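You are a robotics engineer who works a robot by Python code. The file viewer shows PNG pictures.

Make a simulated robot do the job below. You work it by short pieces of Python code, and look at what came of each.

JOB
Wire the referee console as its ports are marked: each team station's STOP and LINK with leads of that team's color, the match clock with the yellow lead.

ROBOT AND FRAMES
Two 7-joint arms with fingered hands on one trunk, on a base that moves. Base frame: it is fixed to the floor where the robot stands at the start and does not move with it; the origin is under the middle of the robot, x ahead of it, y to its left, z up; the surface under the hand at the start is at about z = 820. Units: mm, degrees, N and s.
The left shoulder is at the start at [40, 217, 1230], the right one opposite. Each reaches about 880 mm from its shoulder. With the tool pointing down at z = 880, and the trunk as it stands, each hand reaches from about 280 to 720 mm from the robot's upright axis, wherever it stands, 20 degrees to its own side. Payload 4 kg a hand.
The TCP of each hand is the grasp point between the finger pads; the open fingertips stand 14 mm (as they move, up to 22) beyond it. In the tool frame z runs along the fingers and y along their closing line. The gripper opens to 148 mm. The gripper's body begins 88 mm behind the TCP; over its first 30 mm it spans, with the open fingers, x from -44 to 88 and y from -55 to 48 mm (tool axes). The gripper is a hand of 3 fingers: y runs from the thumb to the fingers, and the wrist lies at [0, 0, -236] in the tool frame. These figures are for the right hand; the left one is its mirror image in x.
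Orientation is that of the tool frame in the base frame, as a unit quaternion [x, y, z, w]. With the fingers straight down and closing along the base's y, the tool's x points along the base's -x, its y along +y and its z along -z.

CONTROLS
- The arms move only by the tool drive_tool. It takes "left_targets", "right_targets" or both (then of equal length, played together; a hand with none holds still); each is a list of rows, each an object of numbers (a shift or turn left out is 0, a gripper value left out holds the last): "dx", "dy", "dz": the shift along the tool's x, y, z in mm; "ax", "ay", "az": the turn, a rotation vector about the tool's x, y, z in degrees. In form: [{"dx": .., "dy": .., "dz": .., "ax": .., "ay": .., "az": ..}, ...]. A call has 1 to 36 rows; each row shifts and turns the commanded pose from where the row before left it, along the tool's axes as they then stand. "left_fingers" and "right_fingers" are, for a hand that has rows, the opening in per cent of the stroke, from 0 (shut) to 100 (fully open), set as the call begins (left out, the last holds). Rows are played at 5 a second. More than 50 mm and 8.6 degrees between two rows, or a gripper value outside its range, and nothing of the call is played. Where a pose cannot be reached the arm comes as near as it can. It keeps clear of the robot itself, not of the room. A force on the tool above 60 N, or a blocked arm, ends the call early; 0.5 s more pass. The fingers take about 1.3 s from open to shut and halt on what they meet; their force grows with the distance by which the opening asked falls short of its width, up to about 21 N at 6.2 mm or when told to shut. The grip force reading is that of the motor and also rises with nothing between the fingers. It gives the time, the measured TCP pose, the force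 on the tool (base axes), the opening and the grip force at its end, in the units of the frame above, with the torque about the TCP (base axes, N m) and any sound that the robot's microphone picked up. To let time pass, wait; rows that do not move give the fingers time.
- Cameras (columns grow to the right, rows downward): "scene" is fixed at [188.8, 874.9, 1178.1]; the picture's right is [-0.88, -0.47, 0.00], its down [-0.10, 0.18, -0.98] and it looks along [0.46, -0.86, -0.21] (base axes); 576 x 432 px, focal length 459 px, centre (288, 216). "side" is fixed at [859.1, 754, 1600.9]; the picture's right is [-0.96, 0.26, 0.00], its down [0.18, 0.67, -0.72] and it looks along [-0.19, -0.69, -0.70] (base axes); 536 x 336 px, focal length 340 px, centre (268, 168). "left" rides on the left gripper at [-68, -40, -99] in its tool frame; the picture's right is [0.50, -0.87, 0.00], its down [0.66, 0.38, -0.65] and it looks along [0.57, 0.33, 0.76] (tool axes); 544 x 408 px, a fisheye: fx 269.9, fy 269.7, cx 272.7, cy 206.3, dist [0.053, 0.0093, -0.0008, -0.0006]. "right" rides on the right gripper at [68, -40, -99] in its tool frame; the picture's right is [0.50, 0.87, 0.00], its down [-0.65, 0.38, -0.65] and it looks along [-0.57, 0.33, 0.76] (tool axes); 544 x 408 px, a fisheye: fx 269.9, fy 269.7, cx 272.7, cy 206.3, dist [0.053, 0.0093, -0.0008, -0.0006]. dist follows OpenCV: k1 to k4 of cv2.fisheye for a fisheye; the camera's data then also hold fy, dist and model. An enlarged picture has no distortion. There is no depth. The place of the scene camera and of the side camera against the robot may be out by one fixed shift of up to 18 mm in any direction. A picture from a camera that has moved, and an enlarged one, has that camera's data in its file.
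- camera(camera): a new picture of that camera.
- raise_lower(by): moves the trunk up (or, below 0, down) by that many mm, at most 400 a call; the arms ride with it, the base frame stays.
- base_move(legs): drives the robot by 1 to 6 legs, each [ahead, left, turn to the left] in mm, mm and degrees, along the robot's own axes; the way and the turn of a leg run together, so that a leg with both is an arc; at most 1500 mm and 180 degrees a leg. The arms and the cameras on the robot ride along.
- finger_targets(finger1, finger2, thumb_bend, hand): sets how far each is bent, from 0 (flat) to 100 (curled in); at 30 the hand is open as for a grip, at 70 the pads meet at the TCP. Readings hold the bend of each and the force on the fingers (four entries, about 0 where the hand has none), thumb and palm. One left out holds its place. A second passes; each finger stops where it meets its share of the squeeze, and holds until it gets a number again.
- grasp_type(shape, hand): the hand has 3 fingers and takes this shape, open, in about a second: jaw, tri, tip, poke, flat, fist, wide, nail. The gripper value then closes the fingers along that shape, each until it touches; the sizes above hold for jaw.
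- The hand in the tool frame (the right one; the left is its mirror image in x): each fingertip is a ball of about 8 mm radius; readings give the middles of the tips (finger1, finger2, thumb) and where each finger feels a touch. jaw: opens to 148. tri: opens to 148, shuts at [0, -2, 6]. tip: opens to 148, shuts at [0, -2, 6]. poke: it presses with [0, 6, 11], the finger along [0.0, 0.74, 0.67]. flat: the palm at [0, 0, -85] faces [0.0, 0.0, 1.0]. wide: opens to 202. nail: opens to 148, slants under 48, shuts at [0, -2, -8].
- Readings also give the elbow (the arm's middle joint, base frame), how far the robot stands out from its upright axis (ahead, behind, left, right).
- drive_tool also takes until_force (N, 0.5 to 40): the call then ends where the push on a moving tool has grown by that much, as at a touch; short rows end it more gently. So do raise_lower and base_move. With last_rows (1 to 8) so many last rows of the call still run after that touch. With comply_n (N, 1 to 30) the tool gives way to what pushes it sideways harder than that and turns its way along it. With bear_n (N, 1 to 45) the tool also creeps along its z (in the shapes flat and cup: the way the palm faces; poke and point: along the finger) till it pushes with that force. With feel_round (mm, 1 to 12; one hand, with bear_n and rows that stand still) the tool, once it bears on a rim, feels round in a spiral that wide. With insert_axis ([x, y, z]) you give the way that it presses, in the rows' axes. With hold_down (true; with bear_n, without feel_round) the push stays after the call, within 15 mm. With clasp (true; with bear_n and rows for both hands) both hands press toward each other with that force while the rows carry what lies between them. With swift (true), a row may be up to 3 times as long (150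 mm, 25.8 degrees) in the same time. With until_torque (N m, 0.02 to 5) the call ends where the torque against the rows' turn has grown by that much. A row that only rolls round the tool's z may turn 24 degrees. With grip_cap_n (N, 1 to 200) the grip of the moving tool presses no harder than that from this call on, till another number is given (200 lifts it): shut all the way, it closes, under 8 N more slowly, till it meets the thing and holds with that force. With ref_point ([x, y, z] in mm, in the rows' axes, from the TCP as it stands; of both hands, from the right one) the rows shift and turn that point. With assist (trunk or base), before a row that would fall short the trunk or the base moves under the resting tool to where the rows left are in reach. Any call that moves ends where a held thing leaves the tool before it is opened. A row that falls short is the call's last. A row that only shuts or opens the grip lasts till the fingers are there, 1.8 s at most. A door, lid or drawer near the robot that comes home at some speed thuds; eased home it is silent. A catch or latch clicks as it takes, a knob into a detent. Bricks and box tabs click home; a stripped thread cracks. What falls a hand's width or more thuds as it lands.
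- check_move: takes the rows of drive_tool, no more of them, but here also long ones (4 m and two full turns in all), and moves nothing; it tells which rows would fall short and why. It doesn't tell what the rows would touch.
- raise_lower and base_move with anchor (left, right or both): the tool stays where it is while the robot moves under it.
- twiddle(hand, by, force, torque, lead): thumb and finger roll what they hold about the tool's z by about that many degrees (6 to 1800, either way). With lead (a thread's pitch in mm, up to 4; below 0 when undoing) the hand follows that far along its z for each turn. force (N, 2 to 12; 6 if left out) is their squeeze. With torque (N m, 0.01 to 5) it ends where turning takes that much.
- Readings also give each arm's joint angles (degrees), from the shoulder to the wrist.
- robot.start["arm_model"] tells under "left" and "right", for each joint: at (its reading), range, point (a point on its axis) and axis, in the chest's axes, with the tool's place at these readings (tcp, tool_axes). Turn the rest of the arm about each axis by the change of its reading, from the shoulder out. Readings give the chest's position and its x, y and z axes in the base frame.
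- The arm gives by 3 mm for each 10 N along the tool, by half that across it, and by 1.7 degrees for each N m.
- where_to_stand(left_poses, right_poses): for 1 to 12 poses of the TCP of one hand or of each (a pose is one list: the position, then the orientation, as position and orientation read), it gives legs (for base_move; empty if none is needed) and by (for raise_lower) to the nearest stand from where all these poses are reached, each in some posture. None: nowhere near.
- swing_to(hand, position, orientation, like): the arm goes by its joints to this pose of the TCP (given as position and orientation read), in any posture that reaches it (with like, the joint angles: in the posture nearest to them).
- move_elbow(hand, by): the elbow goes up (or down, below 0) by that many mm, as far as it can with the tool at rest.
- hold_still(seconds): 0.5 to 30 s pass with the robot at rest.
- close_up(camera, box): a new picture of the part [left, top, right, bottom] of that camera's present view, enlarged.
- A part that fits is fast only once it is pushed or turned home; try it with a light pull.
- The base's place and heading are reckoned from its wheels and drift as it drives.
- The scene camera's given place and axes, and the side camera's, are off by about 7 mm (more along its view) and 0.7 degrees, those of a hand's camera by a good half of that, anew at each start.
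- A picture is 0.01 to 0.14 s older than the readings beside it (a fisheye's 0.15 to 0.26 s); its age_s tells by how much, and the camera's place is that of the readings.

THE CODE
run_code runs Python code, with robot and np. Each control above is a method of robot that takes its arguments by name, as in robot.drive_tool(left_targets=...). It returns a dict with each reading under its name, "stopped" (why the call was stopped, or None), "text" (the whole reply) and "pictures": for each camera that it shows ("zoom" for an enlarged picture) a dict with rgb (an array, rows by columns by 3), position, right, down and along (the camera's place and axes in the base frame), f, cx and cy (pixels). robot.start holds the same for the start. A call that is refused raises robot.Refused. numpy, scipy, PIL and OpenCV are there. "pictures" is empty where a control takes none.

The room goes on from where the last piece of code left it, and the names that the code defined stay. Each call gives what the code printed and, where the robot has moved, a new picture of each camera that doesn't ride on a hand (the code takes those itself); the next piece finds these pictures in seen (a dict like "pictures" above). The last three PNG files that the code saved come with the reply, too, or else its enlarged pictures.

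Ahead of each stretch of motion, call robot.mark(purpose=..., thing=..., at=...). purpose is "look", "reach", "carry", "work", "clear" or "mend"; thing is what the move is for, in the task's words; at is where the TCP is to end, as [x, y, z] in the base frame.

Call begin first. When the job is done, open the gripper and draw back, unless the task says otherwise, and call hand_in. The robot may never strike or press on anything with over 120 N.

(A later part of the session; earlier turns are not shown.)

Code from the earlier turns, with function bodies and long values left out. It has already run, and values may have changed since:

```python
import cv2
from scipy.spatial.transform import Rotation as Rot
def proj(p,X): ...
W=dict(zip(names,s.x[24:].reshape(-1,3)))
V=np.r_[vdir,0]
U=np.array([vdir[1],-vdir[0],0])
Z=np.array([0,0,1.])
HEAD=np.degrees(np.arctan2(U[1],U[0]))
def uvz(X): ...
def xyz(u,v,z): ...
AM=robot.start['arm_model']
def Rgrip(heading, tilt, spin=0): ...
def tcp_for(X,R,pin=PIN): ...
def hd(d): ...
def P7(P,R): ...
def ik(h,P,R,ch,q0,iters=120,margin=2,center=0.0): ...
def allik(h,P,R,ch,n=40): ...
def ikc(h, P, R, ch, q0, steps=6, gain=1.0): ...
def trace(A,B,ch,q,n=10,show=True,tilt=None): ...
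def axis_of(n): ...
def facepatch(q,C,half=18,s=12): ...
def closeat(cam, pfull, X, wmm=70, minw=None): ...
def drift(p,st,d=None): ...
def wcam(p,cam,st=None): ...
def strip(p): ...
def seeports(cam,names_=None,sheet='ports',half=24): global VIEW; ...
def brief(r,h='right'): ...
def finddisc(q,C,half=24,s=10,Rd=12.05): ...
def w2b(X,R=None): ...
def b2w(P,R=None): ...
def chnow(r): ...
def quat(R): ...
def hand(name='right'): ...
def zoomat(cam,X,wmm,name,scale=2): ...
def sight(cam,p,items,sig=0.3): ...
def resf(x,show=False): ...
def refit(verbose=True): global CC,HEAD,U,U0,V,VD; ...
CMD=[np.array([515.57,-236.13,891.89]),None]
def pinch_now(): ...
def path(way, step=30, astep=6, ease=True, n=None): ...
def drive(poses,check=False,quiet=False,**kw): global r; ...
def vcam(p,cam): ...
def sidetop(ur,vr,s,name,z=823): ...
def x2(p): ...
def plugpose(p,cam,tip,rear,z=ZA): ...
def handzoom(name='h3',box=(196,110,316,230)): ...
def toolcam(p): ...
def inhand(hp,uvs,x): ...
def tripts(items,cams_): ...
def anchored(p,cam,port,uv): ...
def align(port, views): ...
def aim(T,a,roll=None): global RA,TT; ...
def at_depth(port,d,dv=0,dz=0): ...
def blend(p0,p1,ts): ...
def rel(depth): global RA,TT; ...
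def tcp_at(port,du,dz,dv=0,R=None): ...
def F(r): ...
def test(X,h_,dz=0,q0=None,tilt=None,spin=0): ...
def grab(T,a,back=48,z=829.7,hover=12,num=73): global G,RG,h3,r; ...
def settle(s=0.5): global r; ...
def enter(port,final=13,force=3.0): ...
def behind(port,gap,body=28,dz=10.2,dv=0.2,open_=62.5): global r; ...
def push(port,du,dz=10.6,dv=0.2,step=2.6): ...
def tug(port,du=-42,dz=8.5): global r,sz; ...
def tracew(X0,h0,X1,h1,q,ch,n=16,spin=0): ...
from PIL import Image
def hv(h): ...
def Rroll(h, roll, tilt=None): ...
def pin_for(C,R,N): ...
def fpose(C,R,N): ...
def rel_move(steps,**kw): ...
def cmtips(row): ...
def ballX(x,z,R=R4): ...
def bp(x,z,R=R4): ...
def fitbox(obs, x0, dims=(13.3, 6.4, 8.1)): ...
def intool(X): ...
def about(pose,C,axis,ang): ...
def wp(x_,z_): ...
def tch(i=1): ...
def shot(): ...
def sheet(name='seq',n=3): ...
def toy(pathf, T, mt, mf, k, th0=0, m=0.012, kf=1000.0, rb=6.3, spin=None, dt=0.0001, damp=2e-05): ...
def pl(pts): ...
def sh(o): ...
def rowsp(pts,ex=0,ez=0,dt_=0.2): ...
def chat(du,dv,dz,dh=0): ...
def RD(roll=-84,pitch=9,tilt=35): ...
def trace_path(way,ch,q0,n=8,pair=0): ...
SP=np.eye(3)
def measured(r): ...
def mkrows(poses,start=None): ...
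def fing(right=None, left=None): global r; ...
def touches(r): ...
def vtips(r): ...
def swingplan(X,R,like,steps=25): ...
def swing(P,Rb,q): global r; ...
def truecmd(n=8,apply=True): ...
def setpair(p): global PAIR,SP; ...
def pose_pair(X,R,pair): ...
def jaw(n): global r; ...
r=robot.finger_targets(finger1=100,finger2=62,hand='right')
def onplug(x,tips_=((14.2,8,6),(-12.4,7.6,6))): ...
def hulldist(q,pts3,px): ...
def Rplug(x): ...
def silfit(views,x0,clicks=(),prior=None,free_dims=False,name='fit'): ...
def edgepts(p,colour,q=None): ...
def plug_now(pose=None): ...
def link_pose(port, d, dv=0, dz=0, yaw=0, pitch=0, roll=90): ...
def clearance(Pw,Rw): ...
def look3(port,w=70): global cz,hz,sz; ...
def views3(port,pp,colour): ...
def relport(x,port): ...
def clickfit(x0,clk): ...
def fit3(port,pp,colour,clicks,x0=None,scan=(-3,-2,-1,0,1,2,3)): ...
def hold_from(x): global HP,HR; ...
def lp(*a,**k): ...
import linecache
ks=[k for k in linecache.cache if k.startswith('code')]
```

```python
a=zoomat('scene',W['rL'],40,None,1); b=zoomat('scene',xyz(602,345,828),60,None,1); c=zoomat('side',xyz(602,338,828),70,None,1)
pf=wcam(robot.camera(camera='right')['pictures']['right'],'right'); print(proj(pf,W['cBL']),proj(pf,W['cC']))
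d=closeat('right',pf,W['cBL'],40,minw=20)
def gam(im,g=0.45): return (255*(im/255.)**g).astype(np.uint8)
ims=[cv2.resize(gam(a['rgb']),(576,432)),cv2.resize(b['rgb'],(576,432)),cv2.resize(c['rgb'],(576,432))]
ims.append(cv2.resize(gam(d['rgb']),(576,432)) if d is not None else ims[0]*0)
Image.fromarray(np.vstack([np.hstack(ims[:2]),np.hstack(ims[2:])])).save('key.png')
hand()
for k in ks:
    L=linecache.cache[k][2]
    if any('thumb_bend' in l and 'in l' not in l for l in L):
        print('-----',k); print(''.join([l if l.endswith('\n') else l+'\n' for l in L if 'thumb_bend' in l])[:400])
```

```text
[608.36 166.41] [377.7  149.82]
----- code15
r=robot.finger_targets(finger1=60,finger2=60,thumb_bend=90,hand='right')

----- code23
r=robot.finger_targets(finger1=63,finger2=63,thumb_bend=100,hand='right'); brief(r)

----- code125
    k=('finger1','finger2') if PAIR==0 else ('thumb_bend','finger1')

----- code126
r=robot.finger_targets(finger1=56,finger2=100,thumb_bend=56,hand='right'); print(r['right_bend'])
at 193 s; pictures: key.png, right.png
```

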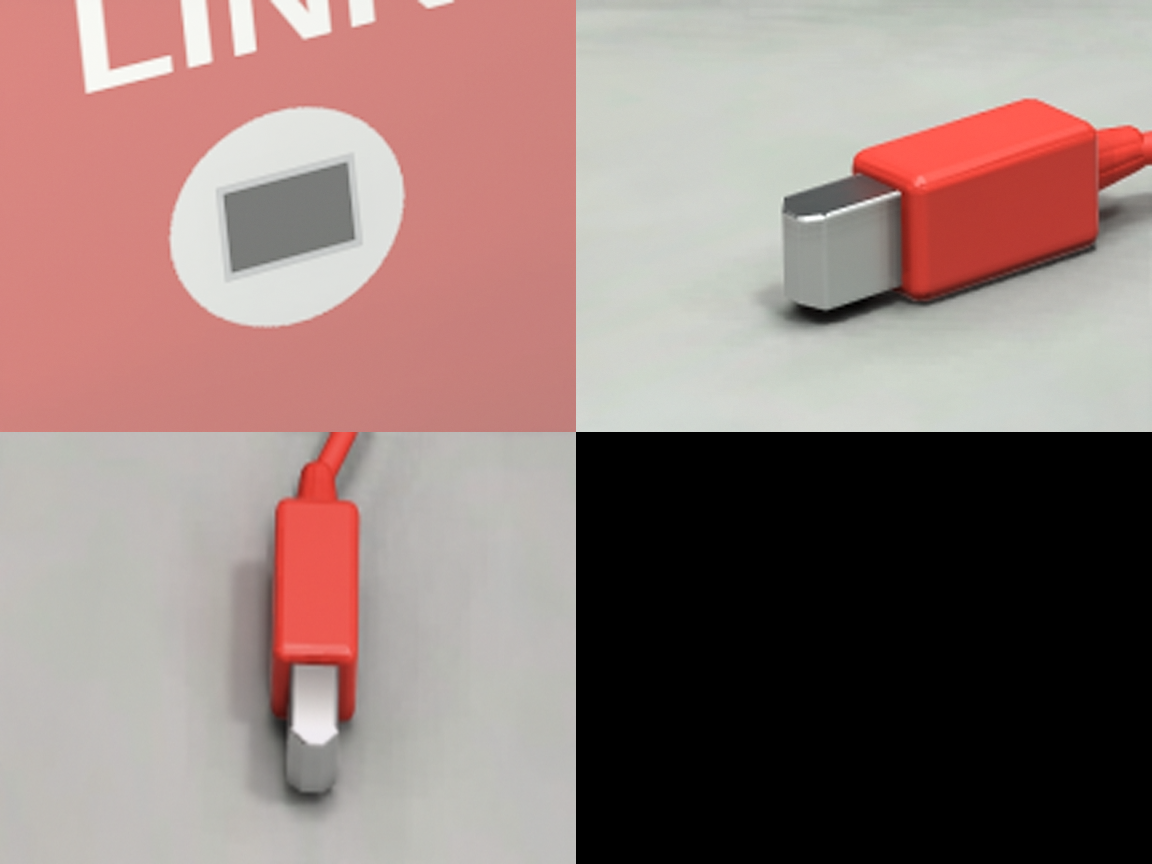

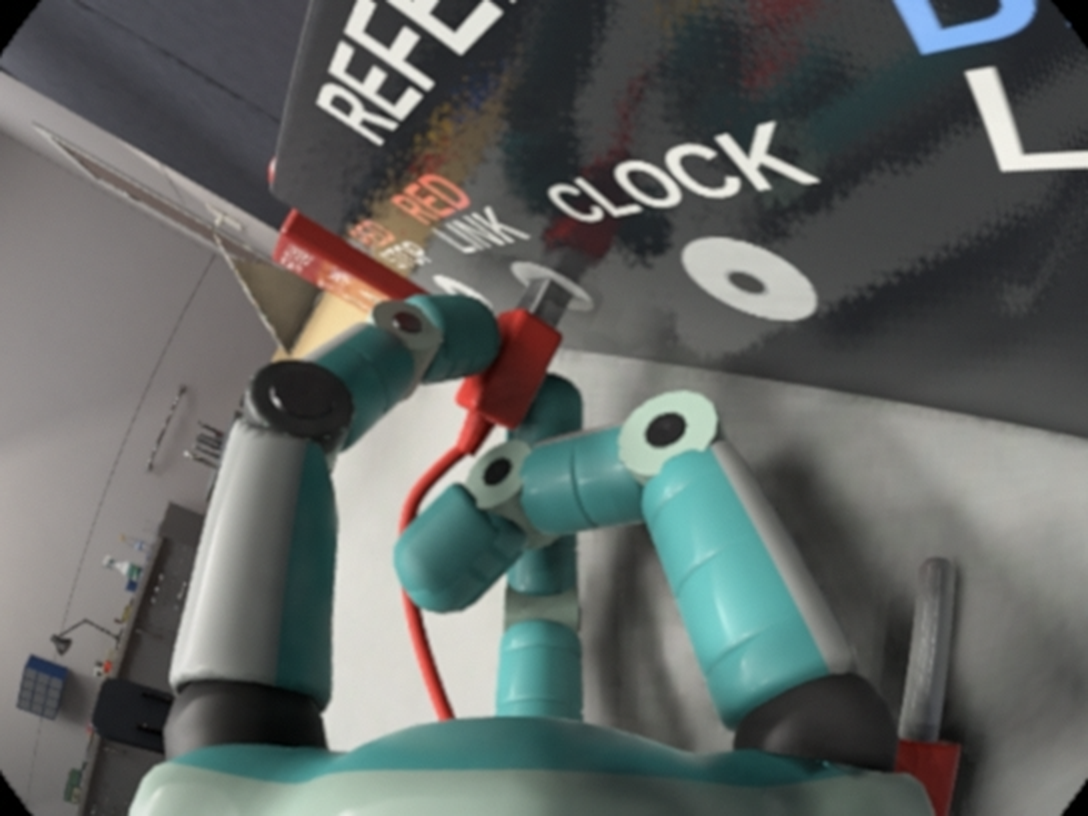

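```python
x0=np.r_[uvz(W['cRL']-U*25.3),3,1,86]
x=fit3('cRL',[(352,502),(376,335),(468,396)],'red',[('s',(-23,0,0),(935,300)),('h',(-23,0,0),(68,1056))],x0=x0)
Pw,Rw=b2w(*CMD); Rp=Rplug(x); C=xyz(*x[:3])
def inplug(t,pose=None,x_=None):
    Pw,Rw=b2w(*(pose or CMD)); x_=x if x_ is None else x_
    return Rot.from_euler('x',x_[5],degrees=True).as_matrix()@Rplug(x_).T@(Pw+Rw@np.array(t,float)-xyz(*x_[:3]))
print('tips in plug frame (fwd,left,up)'); 
for t in ((-0.3,21.1,-45),(9.0,3.5,7.4),(-15.8,9.5,7.4)): print(inplug(t).round(1))
print('cam',uvz(Pw+Rw@SP.T@np.array([68,-40,-99])),'wrist',uvz(Pw+Rw@np.array([0,0,-236])),clearance(Pw,Rw))
piv=Pw+Rw@np.array([-3.4,6.5,7.4])
for ang in (20,25,30):
    Q=Rot.from_euler('z',-ang,degrees=True).as_matrix(); ps=w2b(piv+Q@(Pw-piv),Q@Rw)
    print(ang,[inplug(t,ps).round(1).tolist() for t in ((0,21,-45),(0,19,-31),(0,13,-17.5),(0,4.2,-5))],clearance(*b2w(*ps)))
    q,e,el=ikc('right',ps[0],ps[1]@SP.T,chnow(r),np.array(r['right_joint angles']),3); print('   q',q.round(),round(e,1),uvz(b2w(el)).round())
```

```text
right port residual [-2.9  -0.04 -2.18]
   side port residual [ 0.04  0.38 -0.32]
   scene port residual [0.16 0.16 0.13]
[(-3, np.float64(0.0)), (-2, np.float64(0.2)), (-1, np.float64(0.6)), (0, np.float64(0.9)), (1, np.float64(1.4)), (2, np.float64(2.2)), (3, np.float64(3.2))]
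centre [759.  309.8 863.6] head 3.0 pitch 0.6 roll 86.5 sd [0.  0.  0.  0.2 0.2 0.4] n [137, 125, 134] rms 0.6 
   tip - port uvz [1.31 0.73 0.04]
   plug in hand: x -0.8 down -0.1 fwd 2.0 ypr [16.9 10.4 -8.4]
tips in plug frame (fwd,left,up)
[-45.4 -27.7   9.2]
[ -0.3  -0.8 -10.4]
[ 2.8 -0.1 14.9]
cam [742.79 192.15 925.66] wrist [606.05 122.33 887.96] {'PIP': 6.1, 'DIP': 13.8, 'MCP': 15.6, 'palm': 8.2, 'wrist': 13.3}
20 [[-51.9, -10.2, 8.8], [-38.6, -5.7, 6.8], [-24.2, -5.0, 3.6], [-9.6, -7.1, -0.4]] {'PIP': 6.1, 'DIP': 13.8, 'MCP': 15.6, 'palm': 8.2, 'wrist': 13.3}
   q [ 26.  31. -46.  83. -47. -21. -93.] 0.1 [354.  -2. 947.]
25 [[-52.6, -5.5, 8.8], [-39.0, -2.2, 6.8], [-24.5, -2.8, 3.6], [-10.2, -6.2, -0.4]] {'PIP': 6.1, 'DIP': 13.8, 'MCP': 15.6, 'palm': 8.2, 'wrist': 13.3}
   q [ 25.  29. -47.  85. -43. -30. -93.] 0.2 [352.   7. 942.]
30 [[-52.8, -0.8, 8.8], [-39.0, 1.3, 6.8], [-24.6, -0.5, 3.6], [-10.6, -5.1, -0.4]] {'PIP': 6.1, 'DIP': 13.8, 'MCP': 15.6, 'palm': 8.2, 'wrist': 13.3}
   q [ 25.  27. -47.  85. -40. -37. -94.] 0.3 [348.  21. 934.]
at 193 s; pictures: fit.png
```

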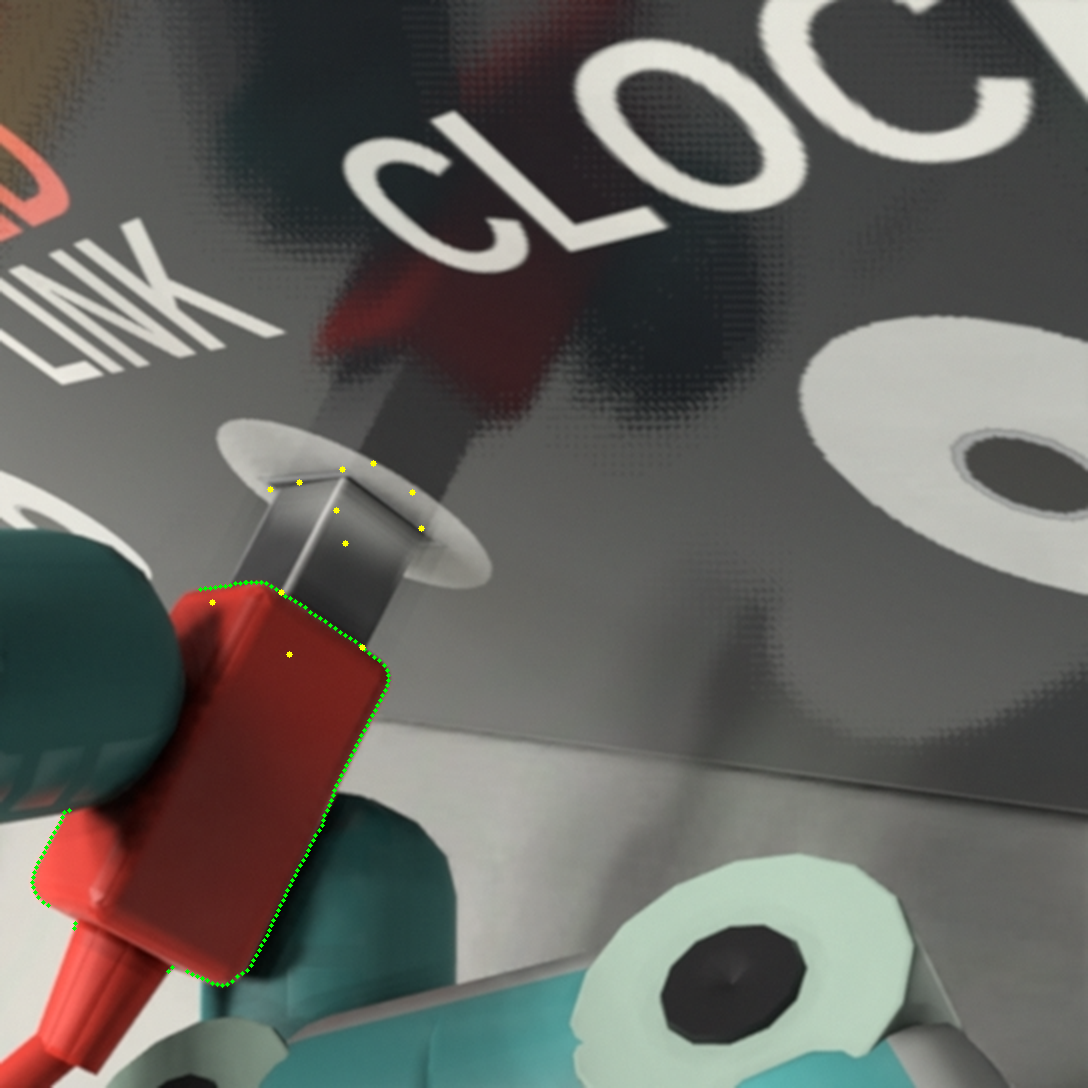

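```python
def third(n):
    global r
    r=robot.finger_targets(finger1=float(n),hand='right'); print('   t',r['time'],'bend',r['right_bend'],'ff',r['right_finger forces'],'tips',vtips(r).tolist()); touches(r); return r
third(89); print(inplug(vtips(r)[0]).round(1))
hz=handzoom('hz',(190,110,370,290)); sz=zoomat('side',W['cRL']-U*35,110,'sz'); cz=zoomat('scene',W['cRL']-U*35,110,'cz')
```

```text
t 194.0 bend [92.0, 69.0, 34.0] ff [0.0, 3.6, 0.0, 0.1, 3.5, 0.0] tips [[-0.3, 17.9, -30.2], [9.3, 2.3, 7.6], [-17.5, 9.2, 6.5]]
   touch f2 x 3.5 down 7.8 fwd -0.0
   touch th x -11.4 down 10.0 fwd -1.7
[-33.1 -19.3   6.7]
at 194 s; pictures: scene, side, hz.png, sz.png, cz.png
```

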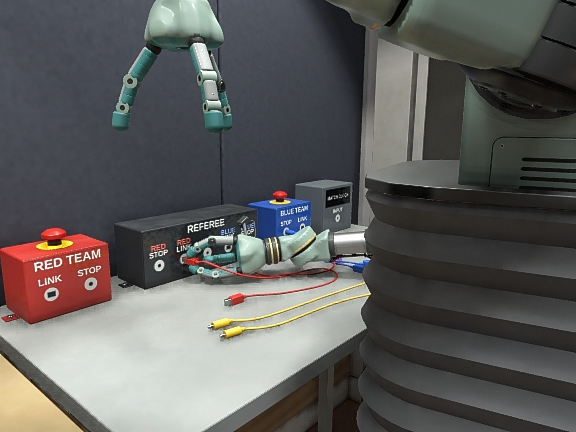

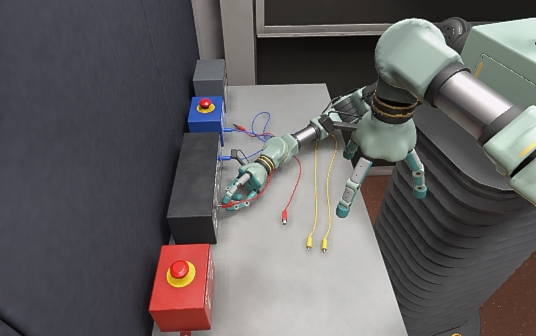

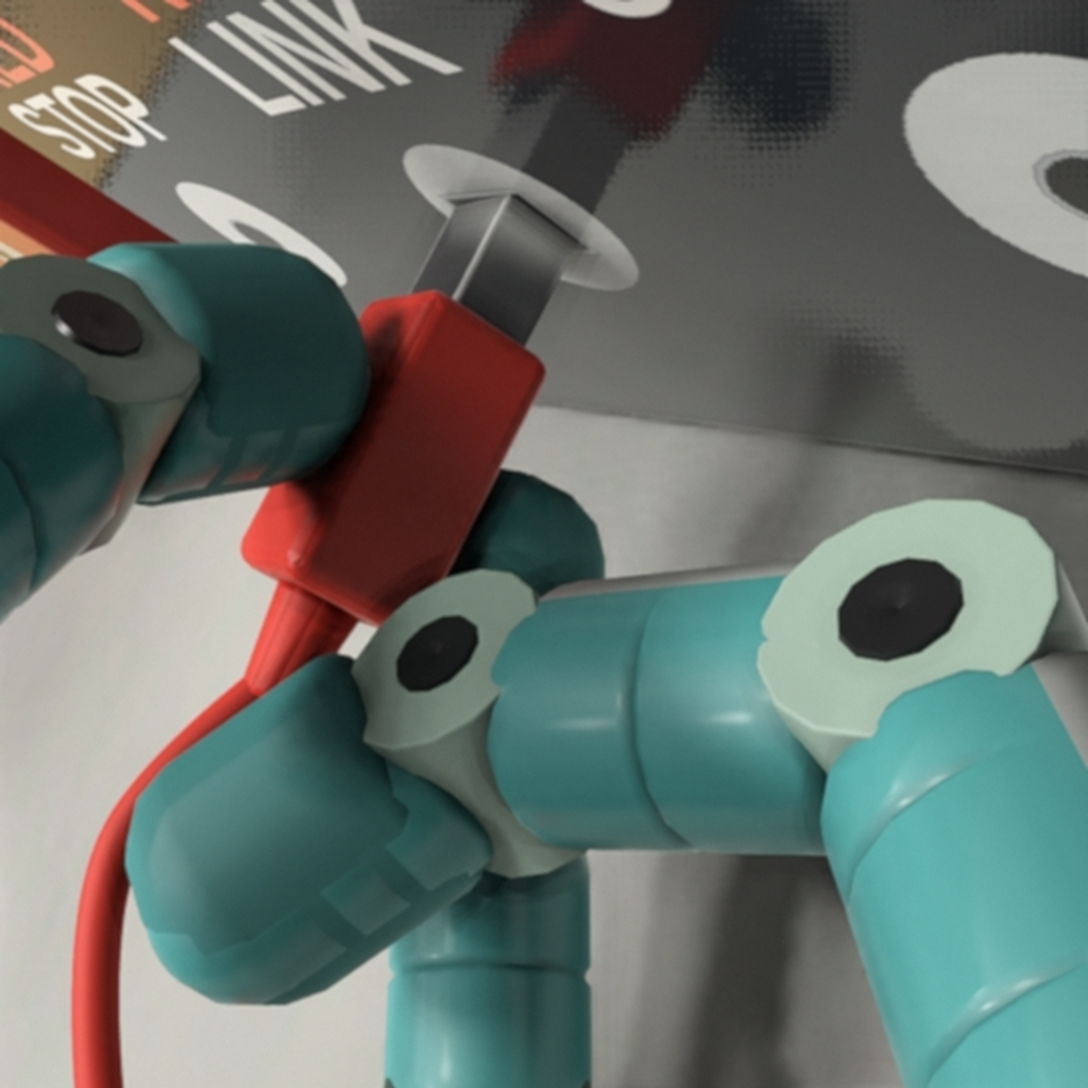

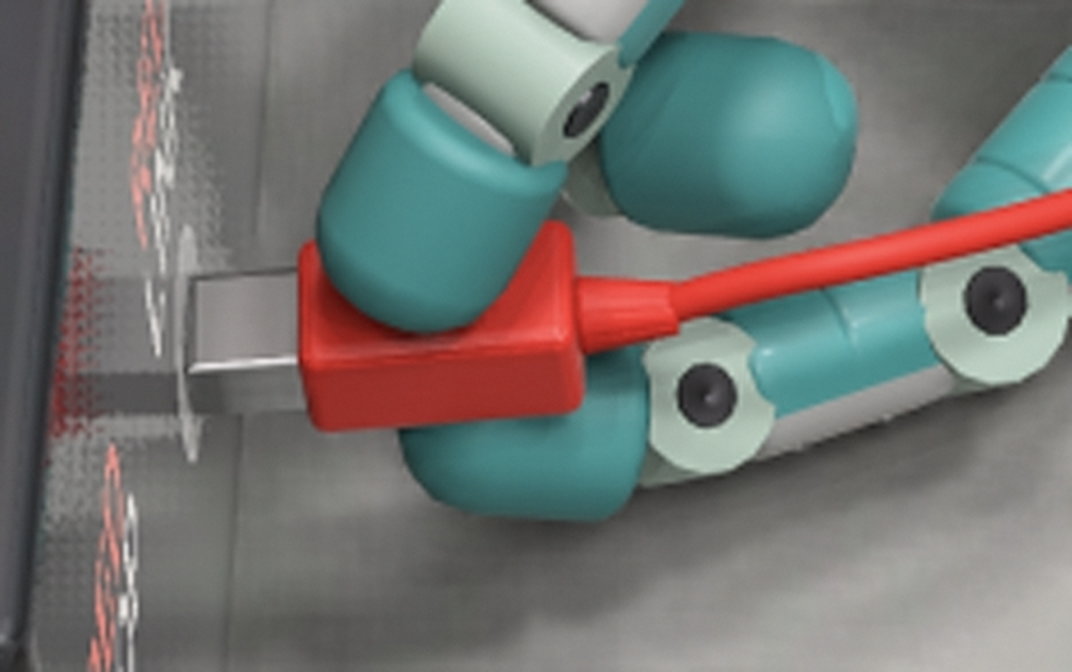

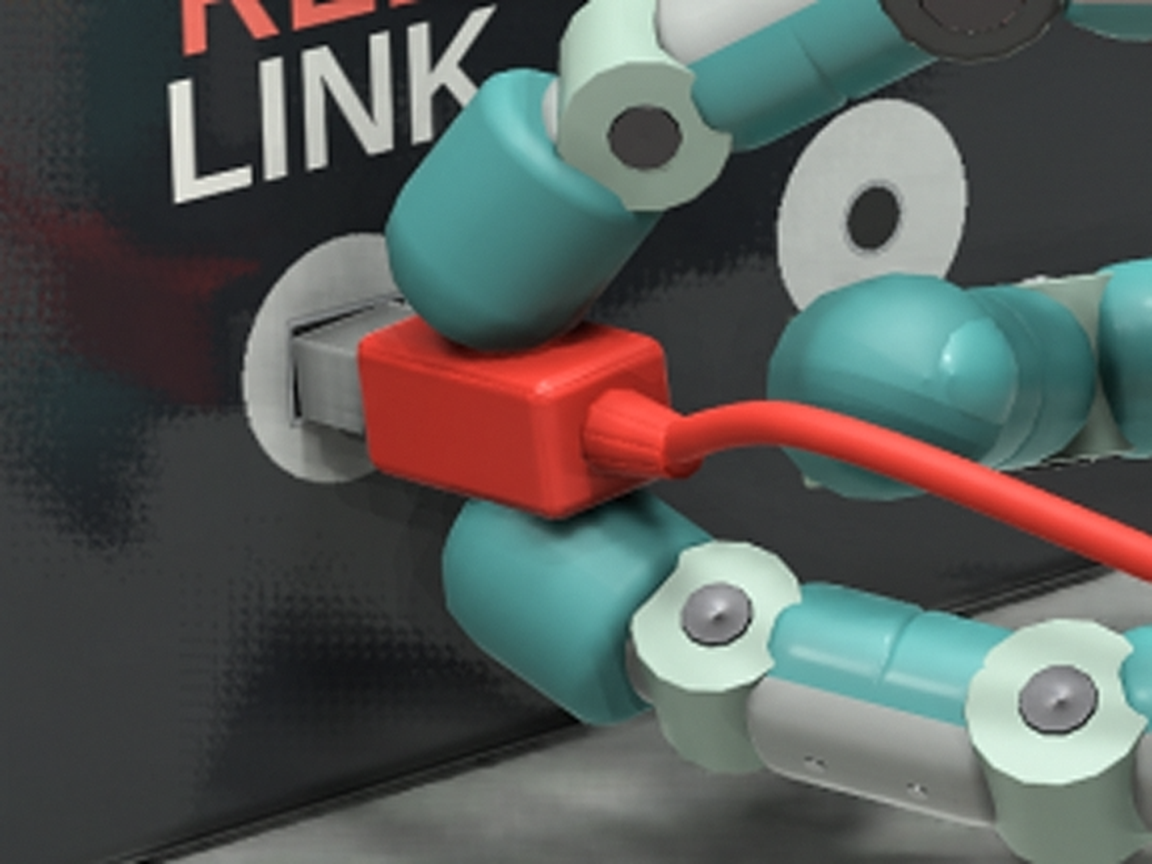

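```python
rel_move([U*k+V*0.4*k/3.0 for k in (1.2,2.4,3.0,3.0)]); touches(r); print(vtips(r).tolist())
third(83); F(r)
hz=handzoom('hz',(190,110,370,290)); sz=zoomat('side',W['cRL']-U*35,110,'sz'); cz=zoomat('scene',W['cRL']-U*35,110,'cz')
```

```text
t 194.9 stop None P [811.1 137.1 861.4] uvz [761.15 311.98 861.4 ] F [-3.4, 0.3, 0.2] T [0.01, -0.09, 0.03] q [  26.   30.  -33.   71.  -54.   22. -113.] base [143.7, 308.8, 1.0]
   bend [91.0, 69.0, 34.0] ff [0.0, 4.0, 0.1, 0.1, 3.7, 0.1] tips [[-16.7, -9.5, -27.9], [-7.3, 6.2, 7.2], [0.8, -19.8, 6.5]] grip 4.3
   > right_touch: [-, [-6.4, 1.2, 6.9], [-0.6, -13.7, 7.7]]
   > right joints allow a turn about the tool's z of: [360.0, -70.0]
   pinch uvz [758.45 311.41 863.05] meas-cmd [-1.17  1.12 -0.42] rot [ 0.16 -0.    0.25]
   touch f2 x 4.2 down 8.5 fwd -0.1
   touch th x -11.6 down 10.5 fwd -1.6
[[0.1, 19.2, -27.9], [9.0, 3.2, 7.2], [-17.5, 9.2, 6.5]]
   t 196.2 bend [84.0, 69.0, 66.0] ff [0.0, 4.0, 0.0, 0.0, 3.7, 0.0] tips [[0.2, 12.6, -14.5], [9.4, 2.7, 7.6], [-15.0, 9.1, 7.1]]
   touch f2 x 4.1 down 8.5 fwd 0.1
   touch th x -10.5 down 10.3 fwd -0.6
   force u,v,z [-3.61 -0.28 -0.15]
at 196 s; pictures: scene, side, hz.png, sz.png, cz.png
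```

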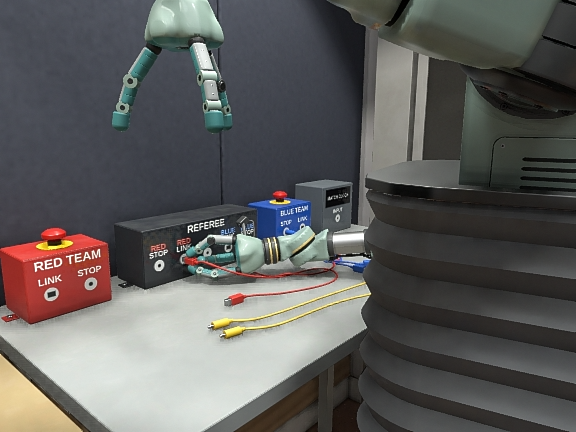

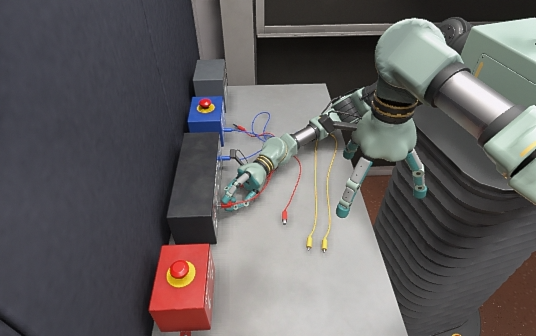

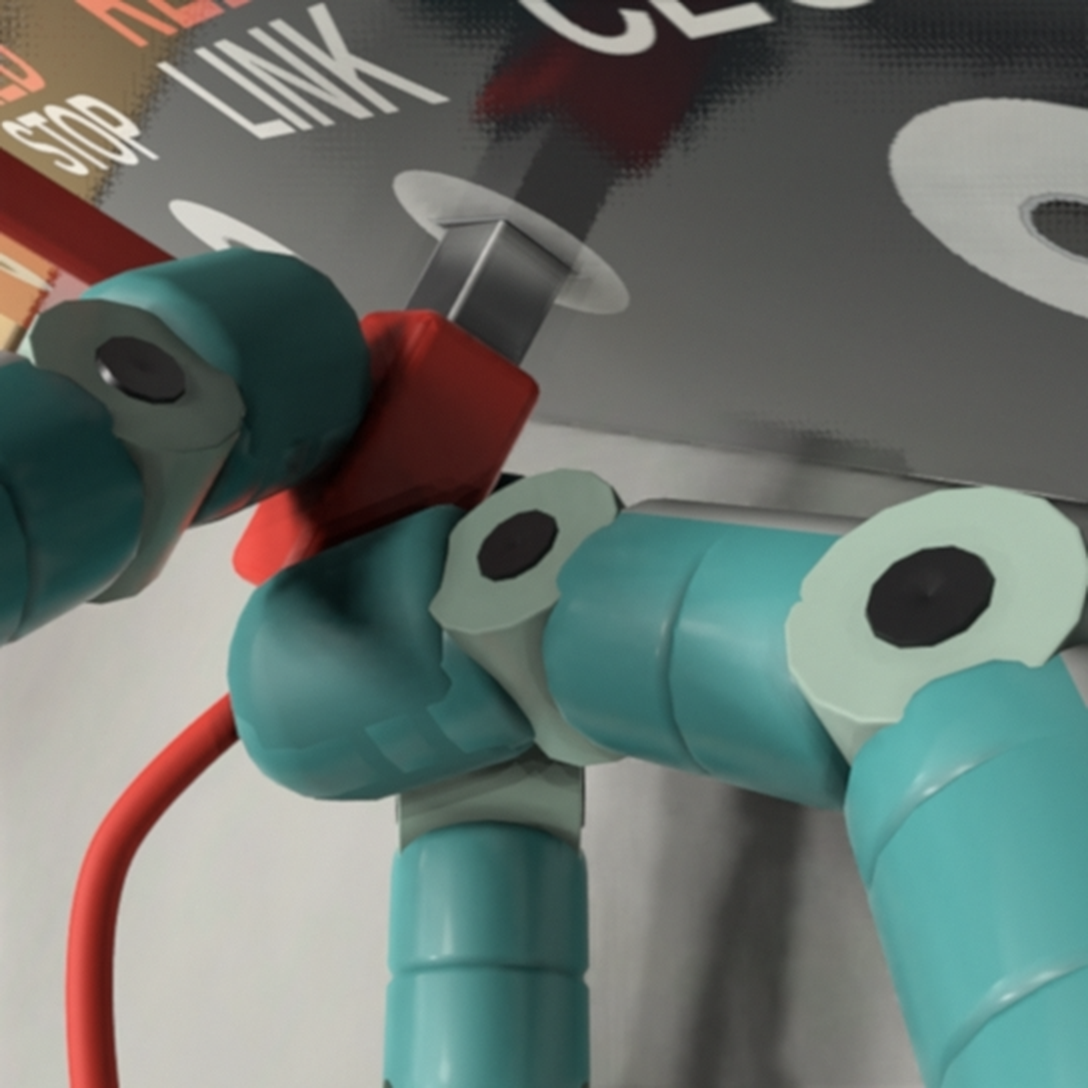

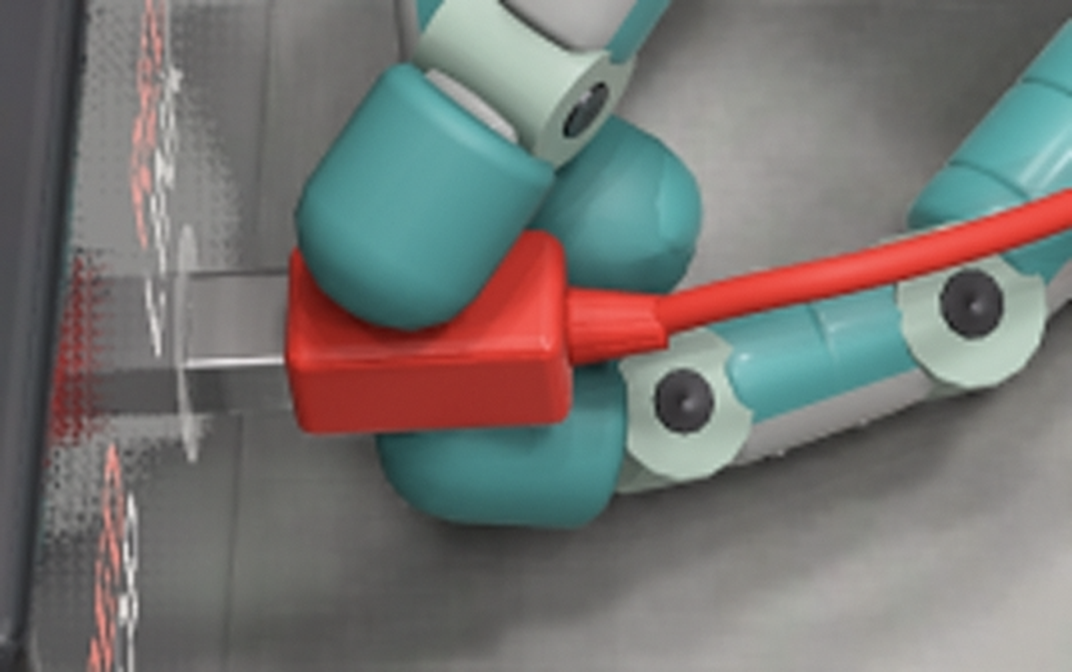

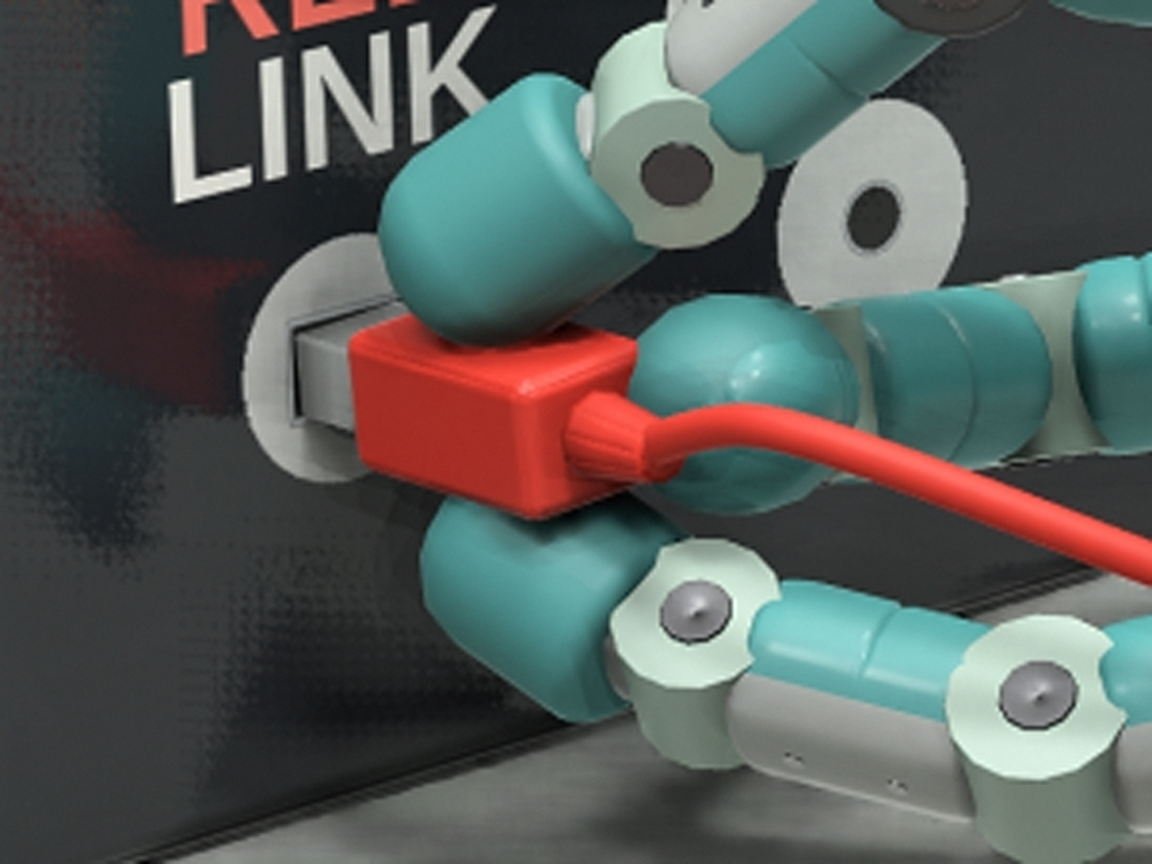

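```python
third(80); F(r)
hz=handzoom('hz',(190,110,370,290)); sz=zoomat('side',W['cRL']-U*35,110,'sz'); cz=zoomat('scene',W['cRL']-U*35,110,'cz')
```

```text
t 197.5 bend [80.0, 68.0, 66.0] ff [2.2, 3.2, 0.0, 0.0, 3.3, 0.0] tips [[0.3, 8.9, -9.1], [8.9, 3.4, 7.0], [-16.4, 9.7, 8.1]]
   touch f1 x 5.9 down 7.6 fwd -12.7
   touch f2 x 4.1 down 8.5 fwd -0.6
   touch th x -9.4 down 12.0 fwd -2.2
   force u,v,z [-2.99 -0.05  0.17]
at 198 s; pictures: scene, side, hz.png, sz.png, cz.png
```

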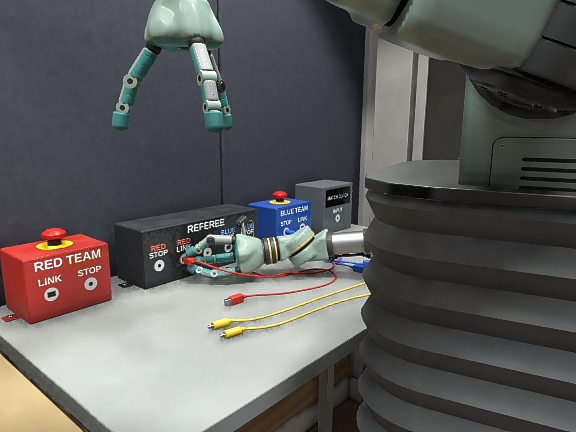

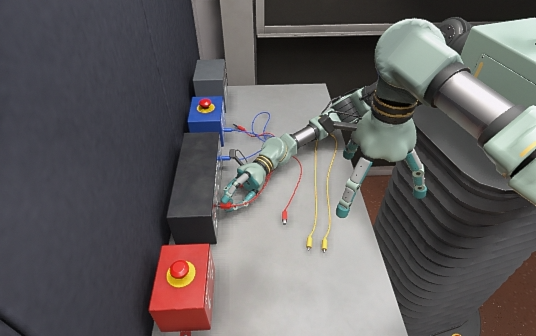

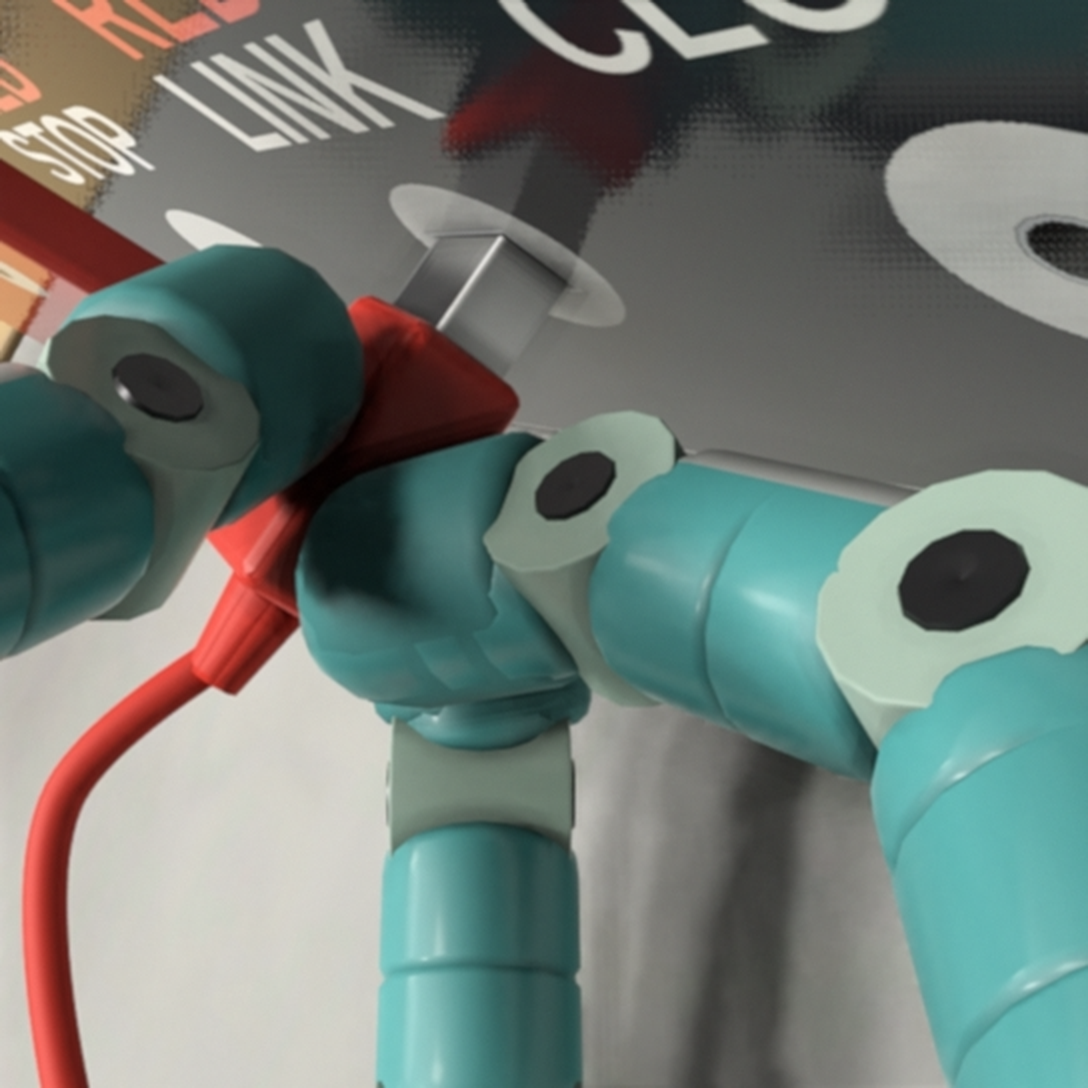

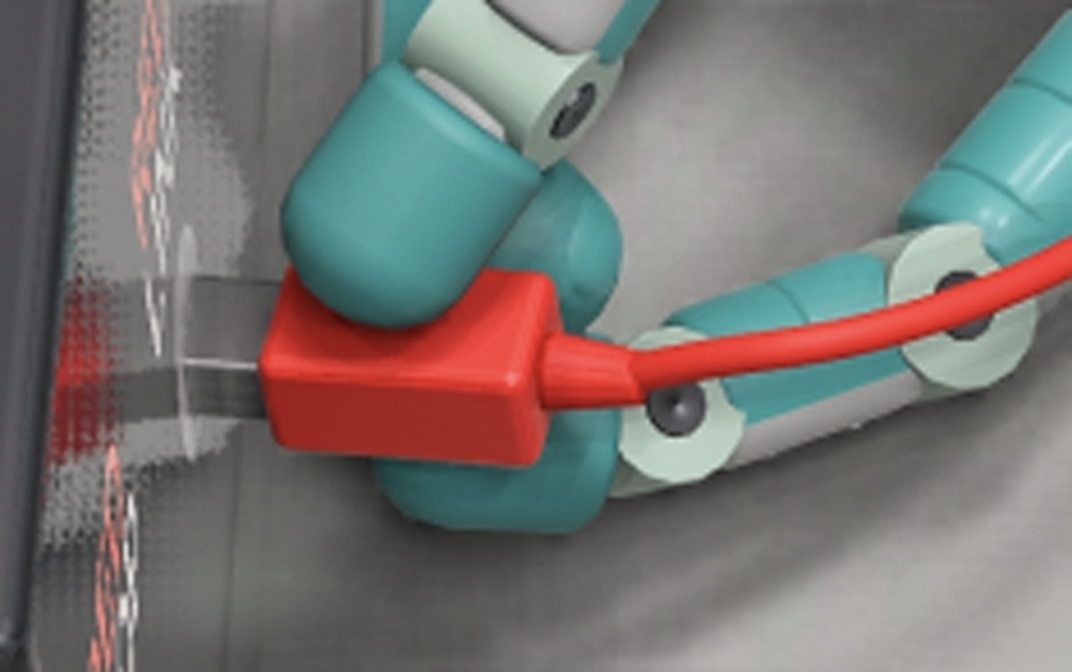

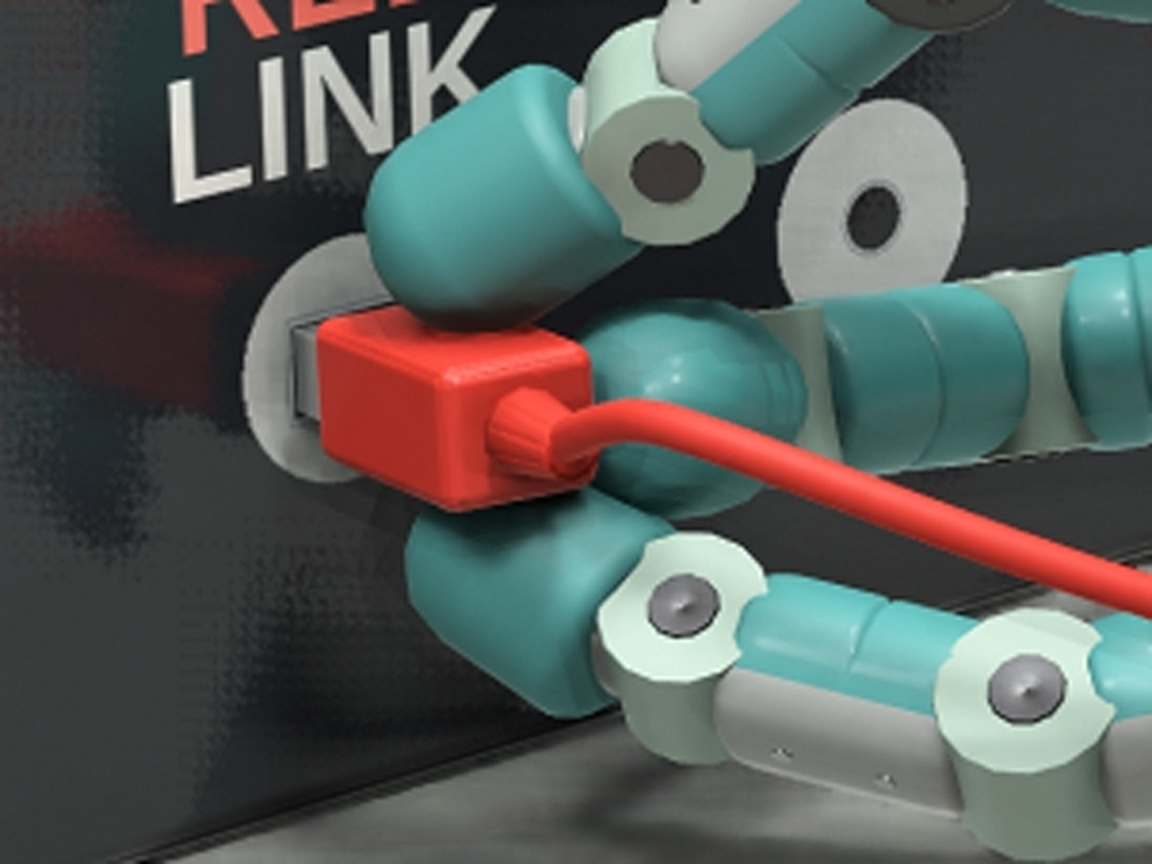

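```python
x0=np.r_[uvz(W['cRL']-U*22.3+V*2.8),-7,1,90]
x=fit3('cRL',[(505,254),(188,343),(349,358)],'red',[('s',(-23,0,0),(636,375)),('h',(-23,0,0),(214,672))],x0=x0)
print([inplug(t).round(1).tolist() for t in vtips(r)])
```

```text
right port residual [-3.15  0.41 -1.27]
   side port residual [-0.19  0.41 -0.37]
   scene port residual [0.15 0.15 0.1 ]
[(-3, np.float64(0.0)), (-2, np.float64(0.1)), (-1, np.float64(0.2)), (0, np.float64(0.4)), (1, np.float64(0.9)), (2, np.float64(1.6)), (3, np.float64(2.7))]
centre [761.1 315.3 864.9] head -10.9 pitch 3.6 roll 89.6 sd [0.  0.  0.  0.2 0.2 0.5] n [41, 110, 112] rms 0.69 
   tip - port uvz [ 2.9  -0.2  -0.09]
   plug in hand: x -1.2 down 4.9 fwd 0.3 ypr [15.  -3.7 -5. ]
[[-8.0, -17.7, -0.5], [2.4, -6.1, -11.4], [4.2, -3.5, 14.5]]
at 198 s; pictures: fit.png
```

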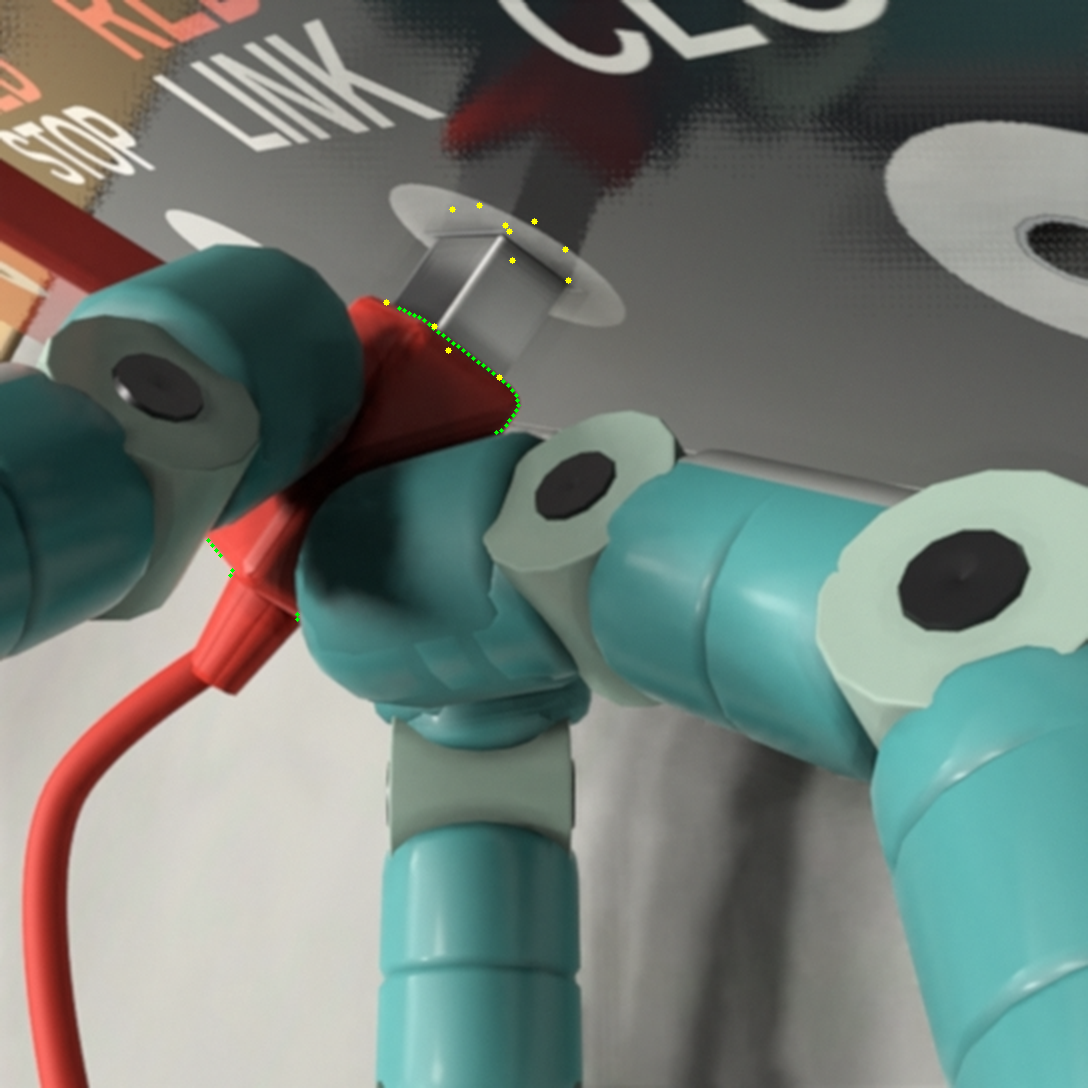

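```python
LT=np.array([8.6,5.0,6.0])     # the left hand's pressing fingertip (finger2) in its tool frame
def Lpose(tip,R): return w2b(tip-R@LT,R)
def Rleft(h=0,roll=45,tilt=45): return Rot.from_rotvec(hv(h)*np.radians(-roll)).as_matrix()@Rgrip(HEAD+h,tilt)
RLp=Rleft(); print('tool z uvz',uvz(RLp[:,2]),'x',uvz(RLp[:,0]))
corner=xyz(*x[:3])+Rot.from_euler('z',HEAD+x[3],degrees=True).as_matrix()@Rot.from_euler('y',x[4],degrees=True).as_matrix()@np.array([-20.8,8.3,6.5]); print(uvz(corner))
ch=chnow(r); ql=np.array(r['left_joint angles']); print(np.array(AM['left']['range']).tolist())
for tip in (corner,corner-U*25+V*22+Z*18):
    P,Rb=Lpose(tip,RLp)
    q,e,el=ikc('left',P,Rb,ch,ql,15); print('near',q.round(),round(e,1),uvz(b2w(el)).round())
    for m,q,el in allik('left',P,Rb,ch,30)[:6]: print('  ',round(m),q.round(),uvz(b2w(el)).round())
```

```text
tool z uvz [ 0.71 -0.5  -0.5 ] x [ 0.   -0.71  0.71]
[742.7  327.26 872.66]
[[-66.0, 170.0], [-23.0, 147.0], [-147.0, 147.0], [2.0, 144.0], [-164.0, 164.0], [-164.0, 164.0], [-172.0, 172.0]]
near [  53.    5.  -69.   65. -148.   33.   58.] 0.2 [ 351.  620. 1020.]
   29 [  69.    6. -102.   65.   28.  -19.  -60.] [ 389.  636. 1096.]
   28 [  54.    5.  -72.   65.   48.  -32. -103.] [ 353.  623. 1024.]
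   16 [  54.    5.  -72.   65. -148.   32.   61.] [ 354.  623. 1025.]
   15 [  58.    6.  -79.   65. -149.   28.   70.] [ 362.  630. 1040.]
   15 [  51.    4.  -64.   65. -149.   36.   52.] [ 344.  612. 1008.]
   11 [  36.  -12.  -22.   65.   45.  -56. -141.] [304. 514. 959.]
near [  51.   11.  -67.   77. -154.   39.   60.] 0.2 [ 334.  656. 1013.]
   36 [ 68.  13. -96.  77.  30. -26. -64.] [ 373.  678. 1091.]
   36 [ 58.  13. -80.  77.  42. -33. -87.] [ 351.  671. 1045.]
   36 [ 58.  13. -79.  77.  42. -34. -88.] [ 349.  670. 1042.]
   10 [  31.  -13.  -16.   77.   46.  -67. -140.] [281. 509. 941.]
   8 [  42.    5.  -49.   77. -156.   49.   40.] [311. 619. 973.]
   5 [  91.    0. -142.   77.  -21.  -29.   31.] [ 420.  615. 1215.]
at 198 s; pictures: none, as the robot has not moved
```

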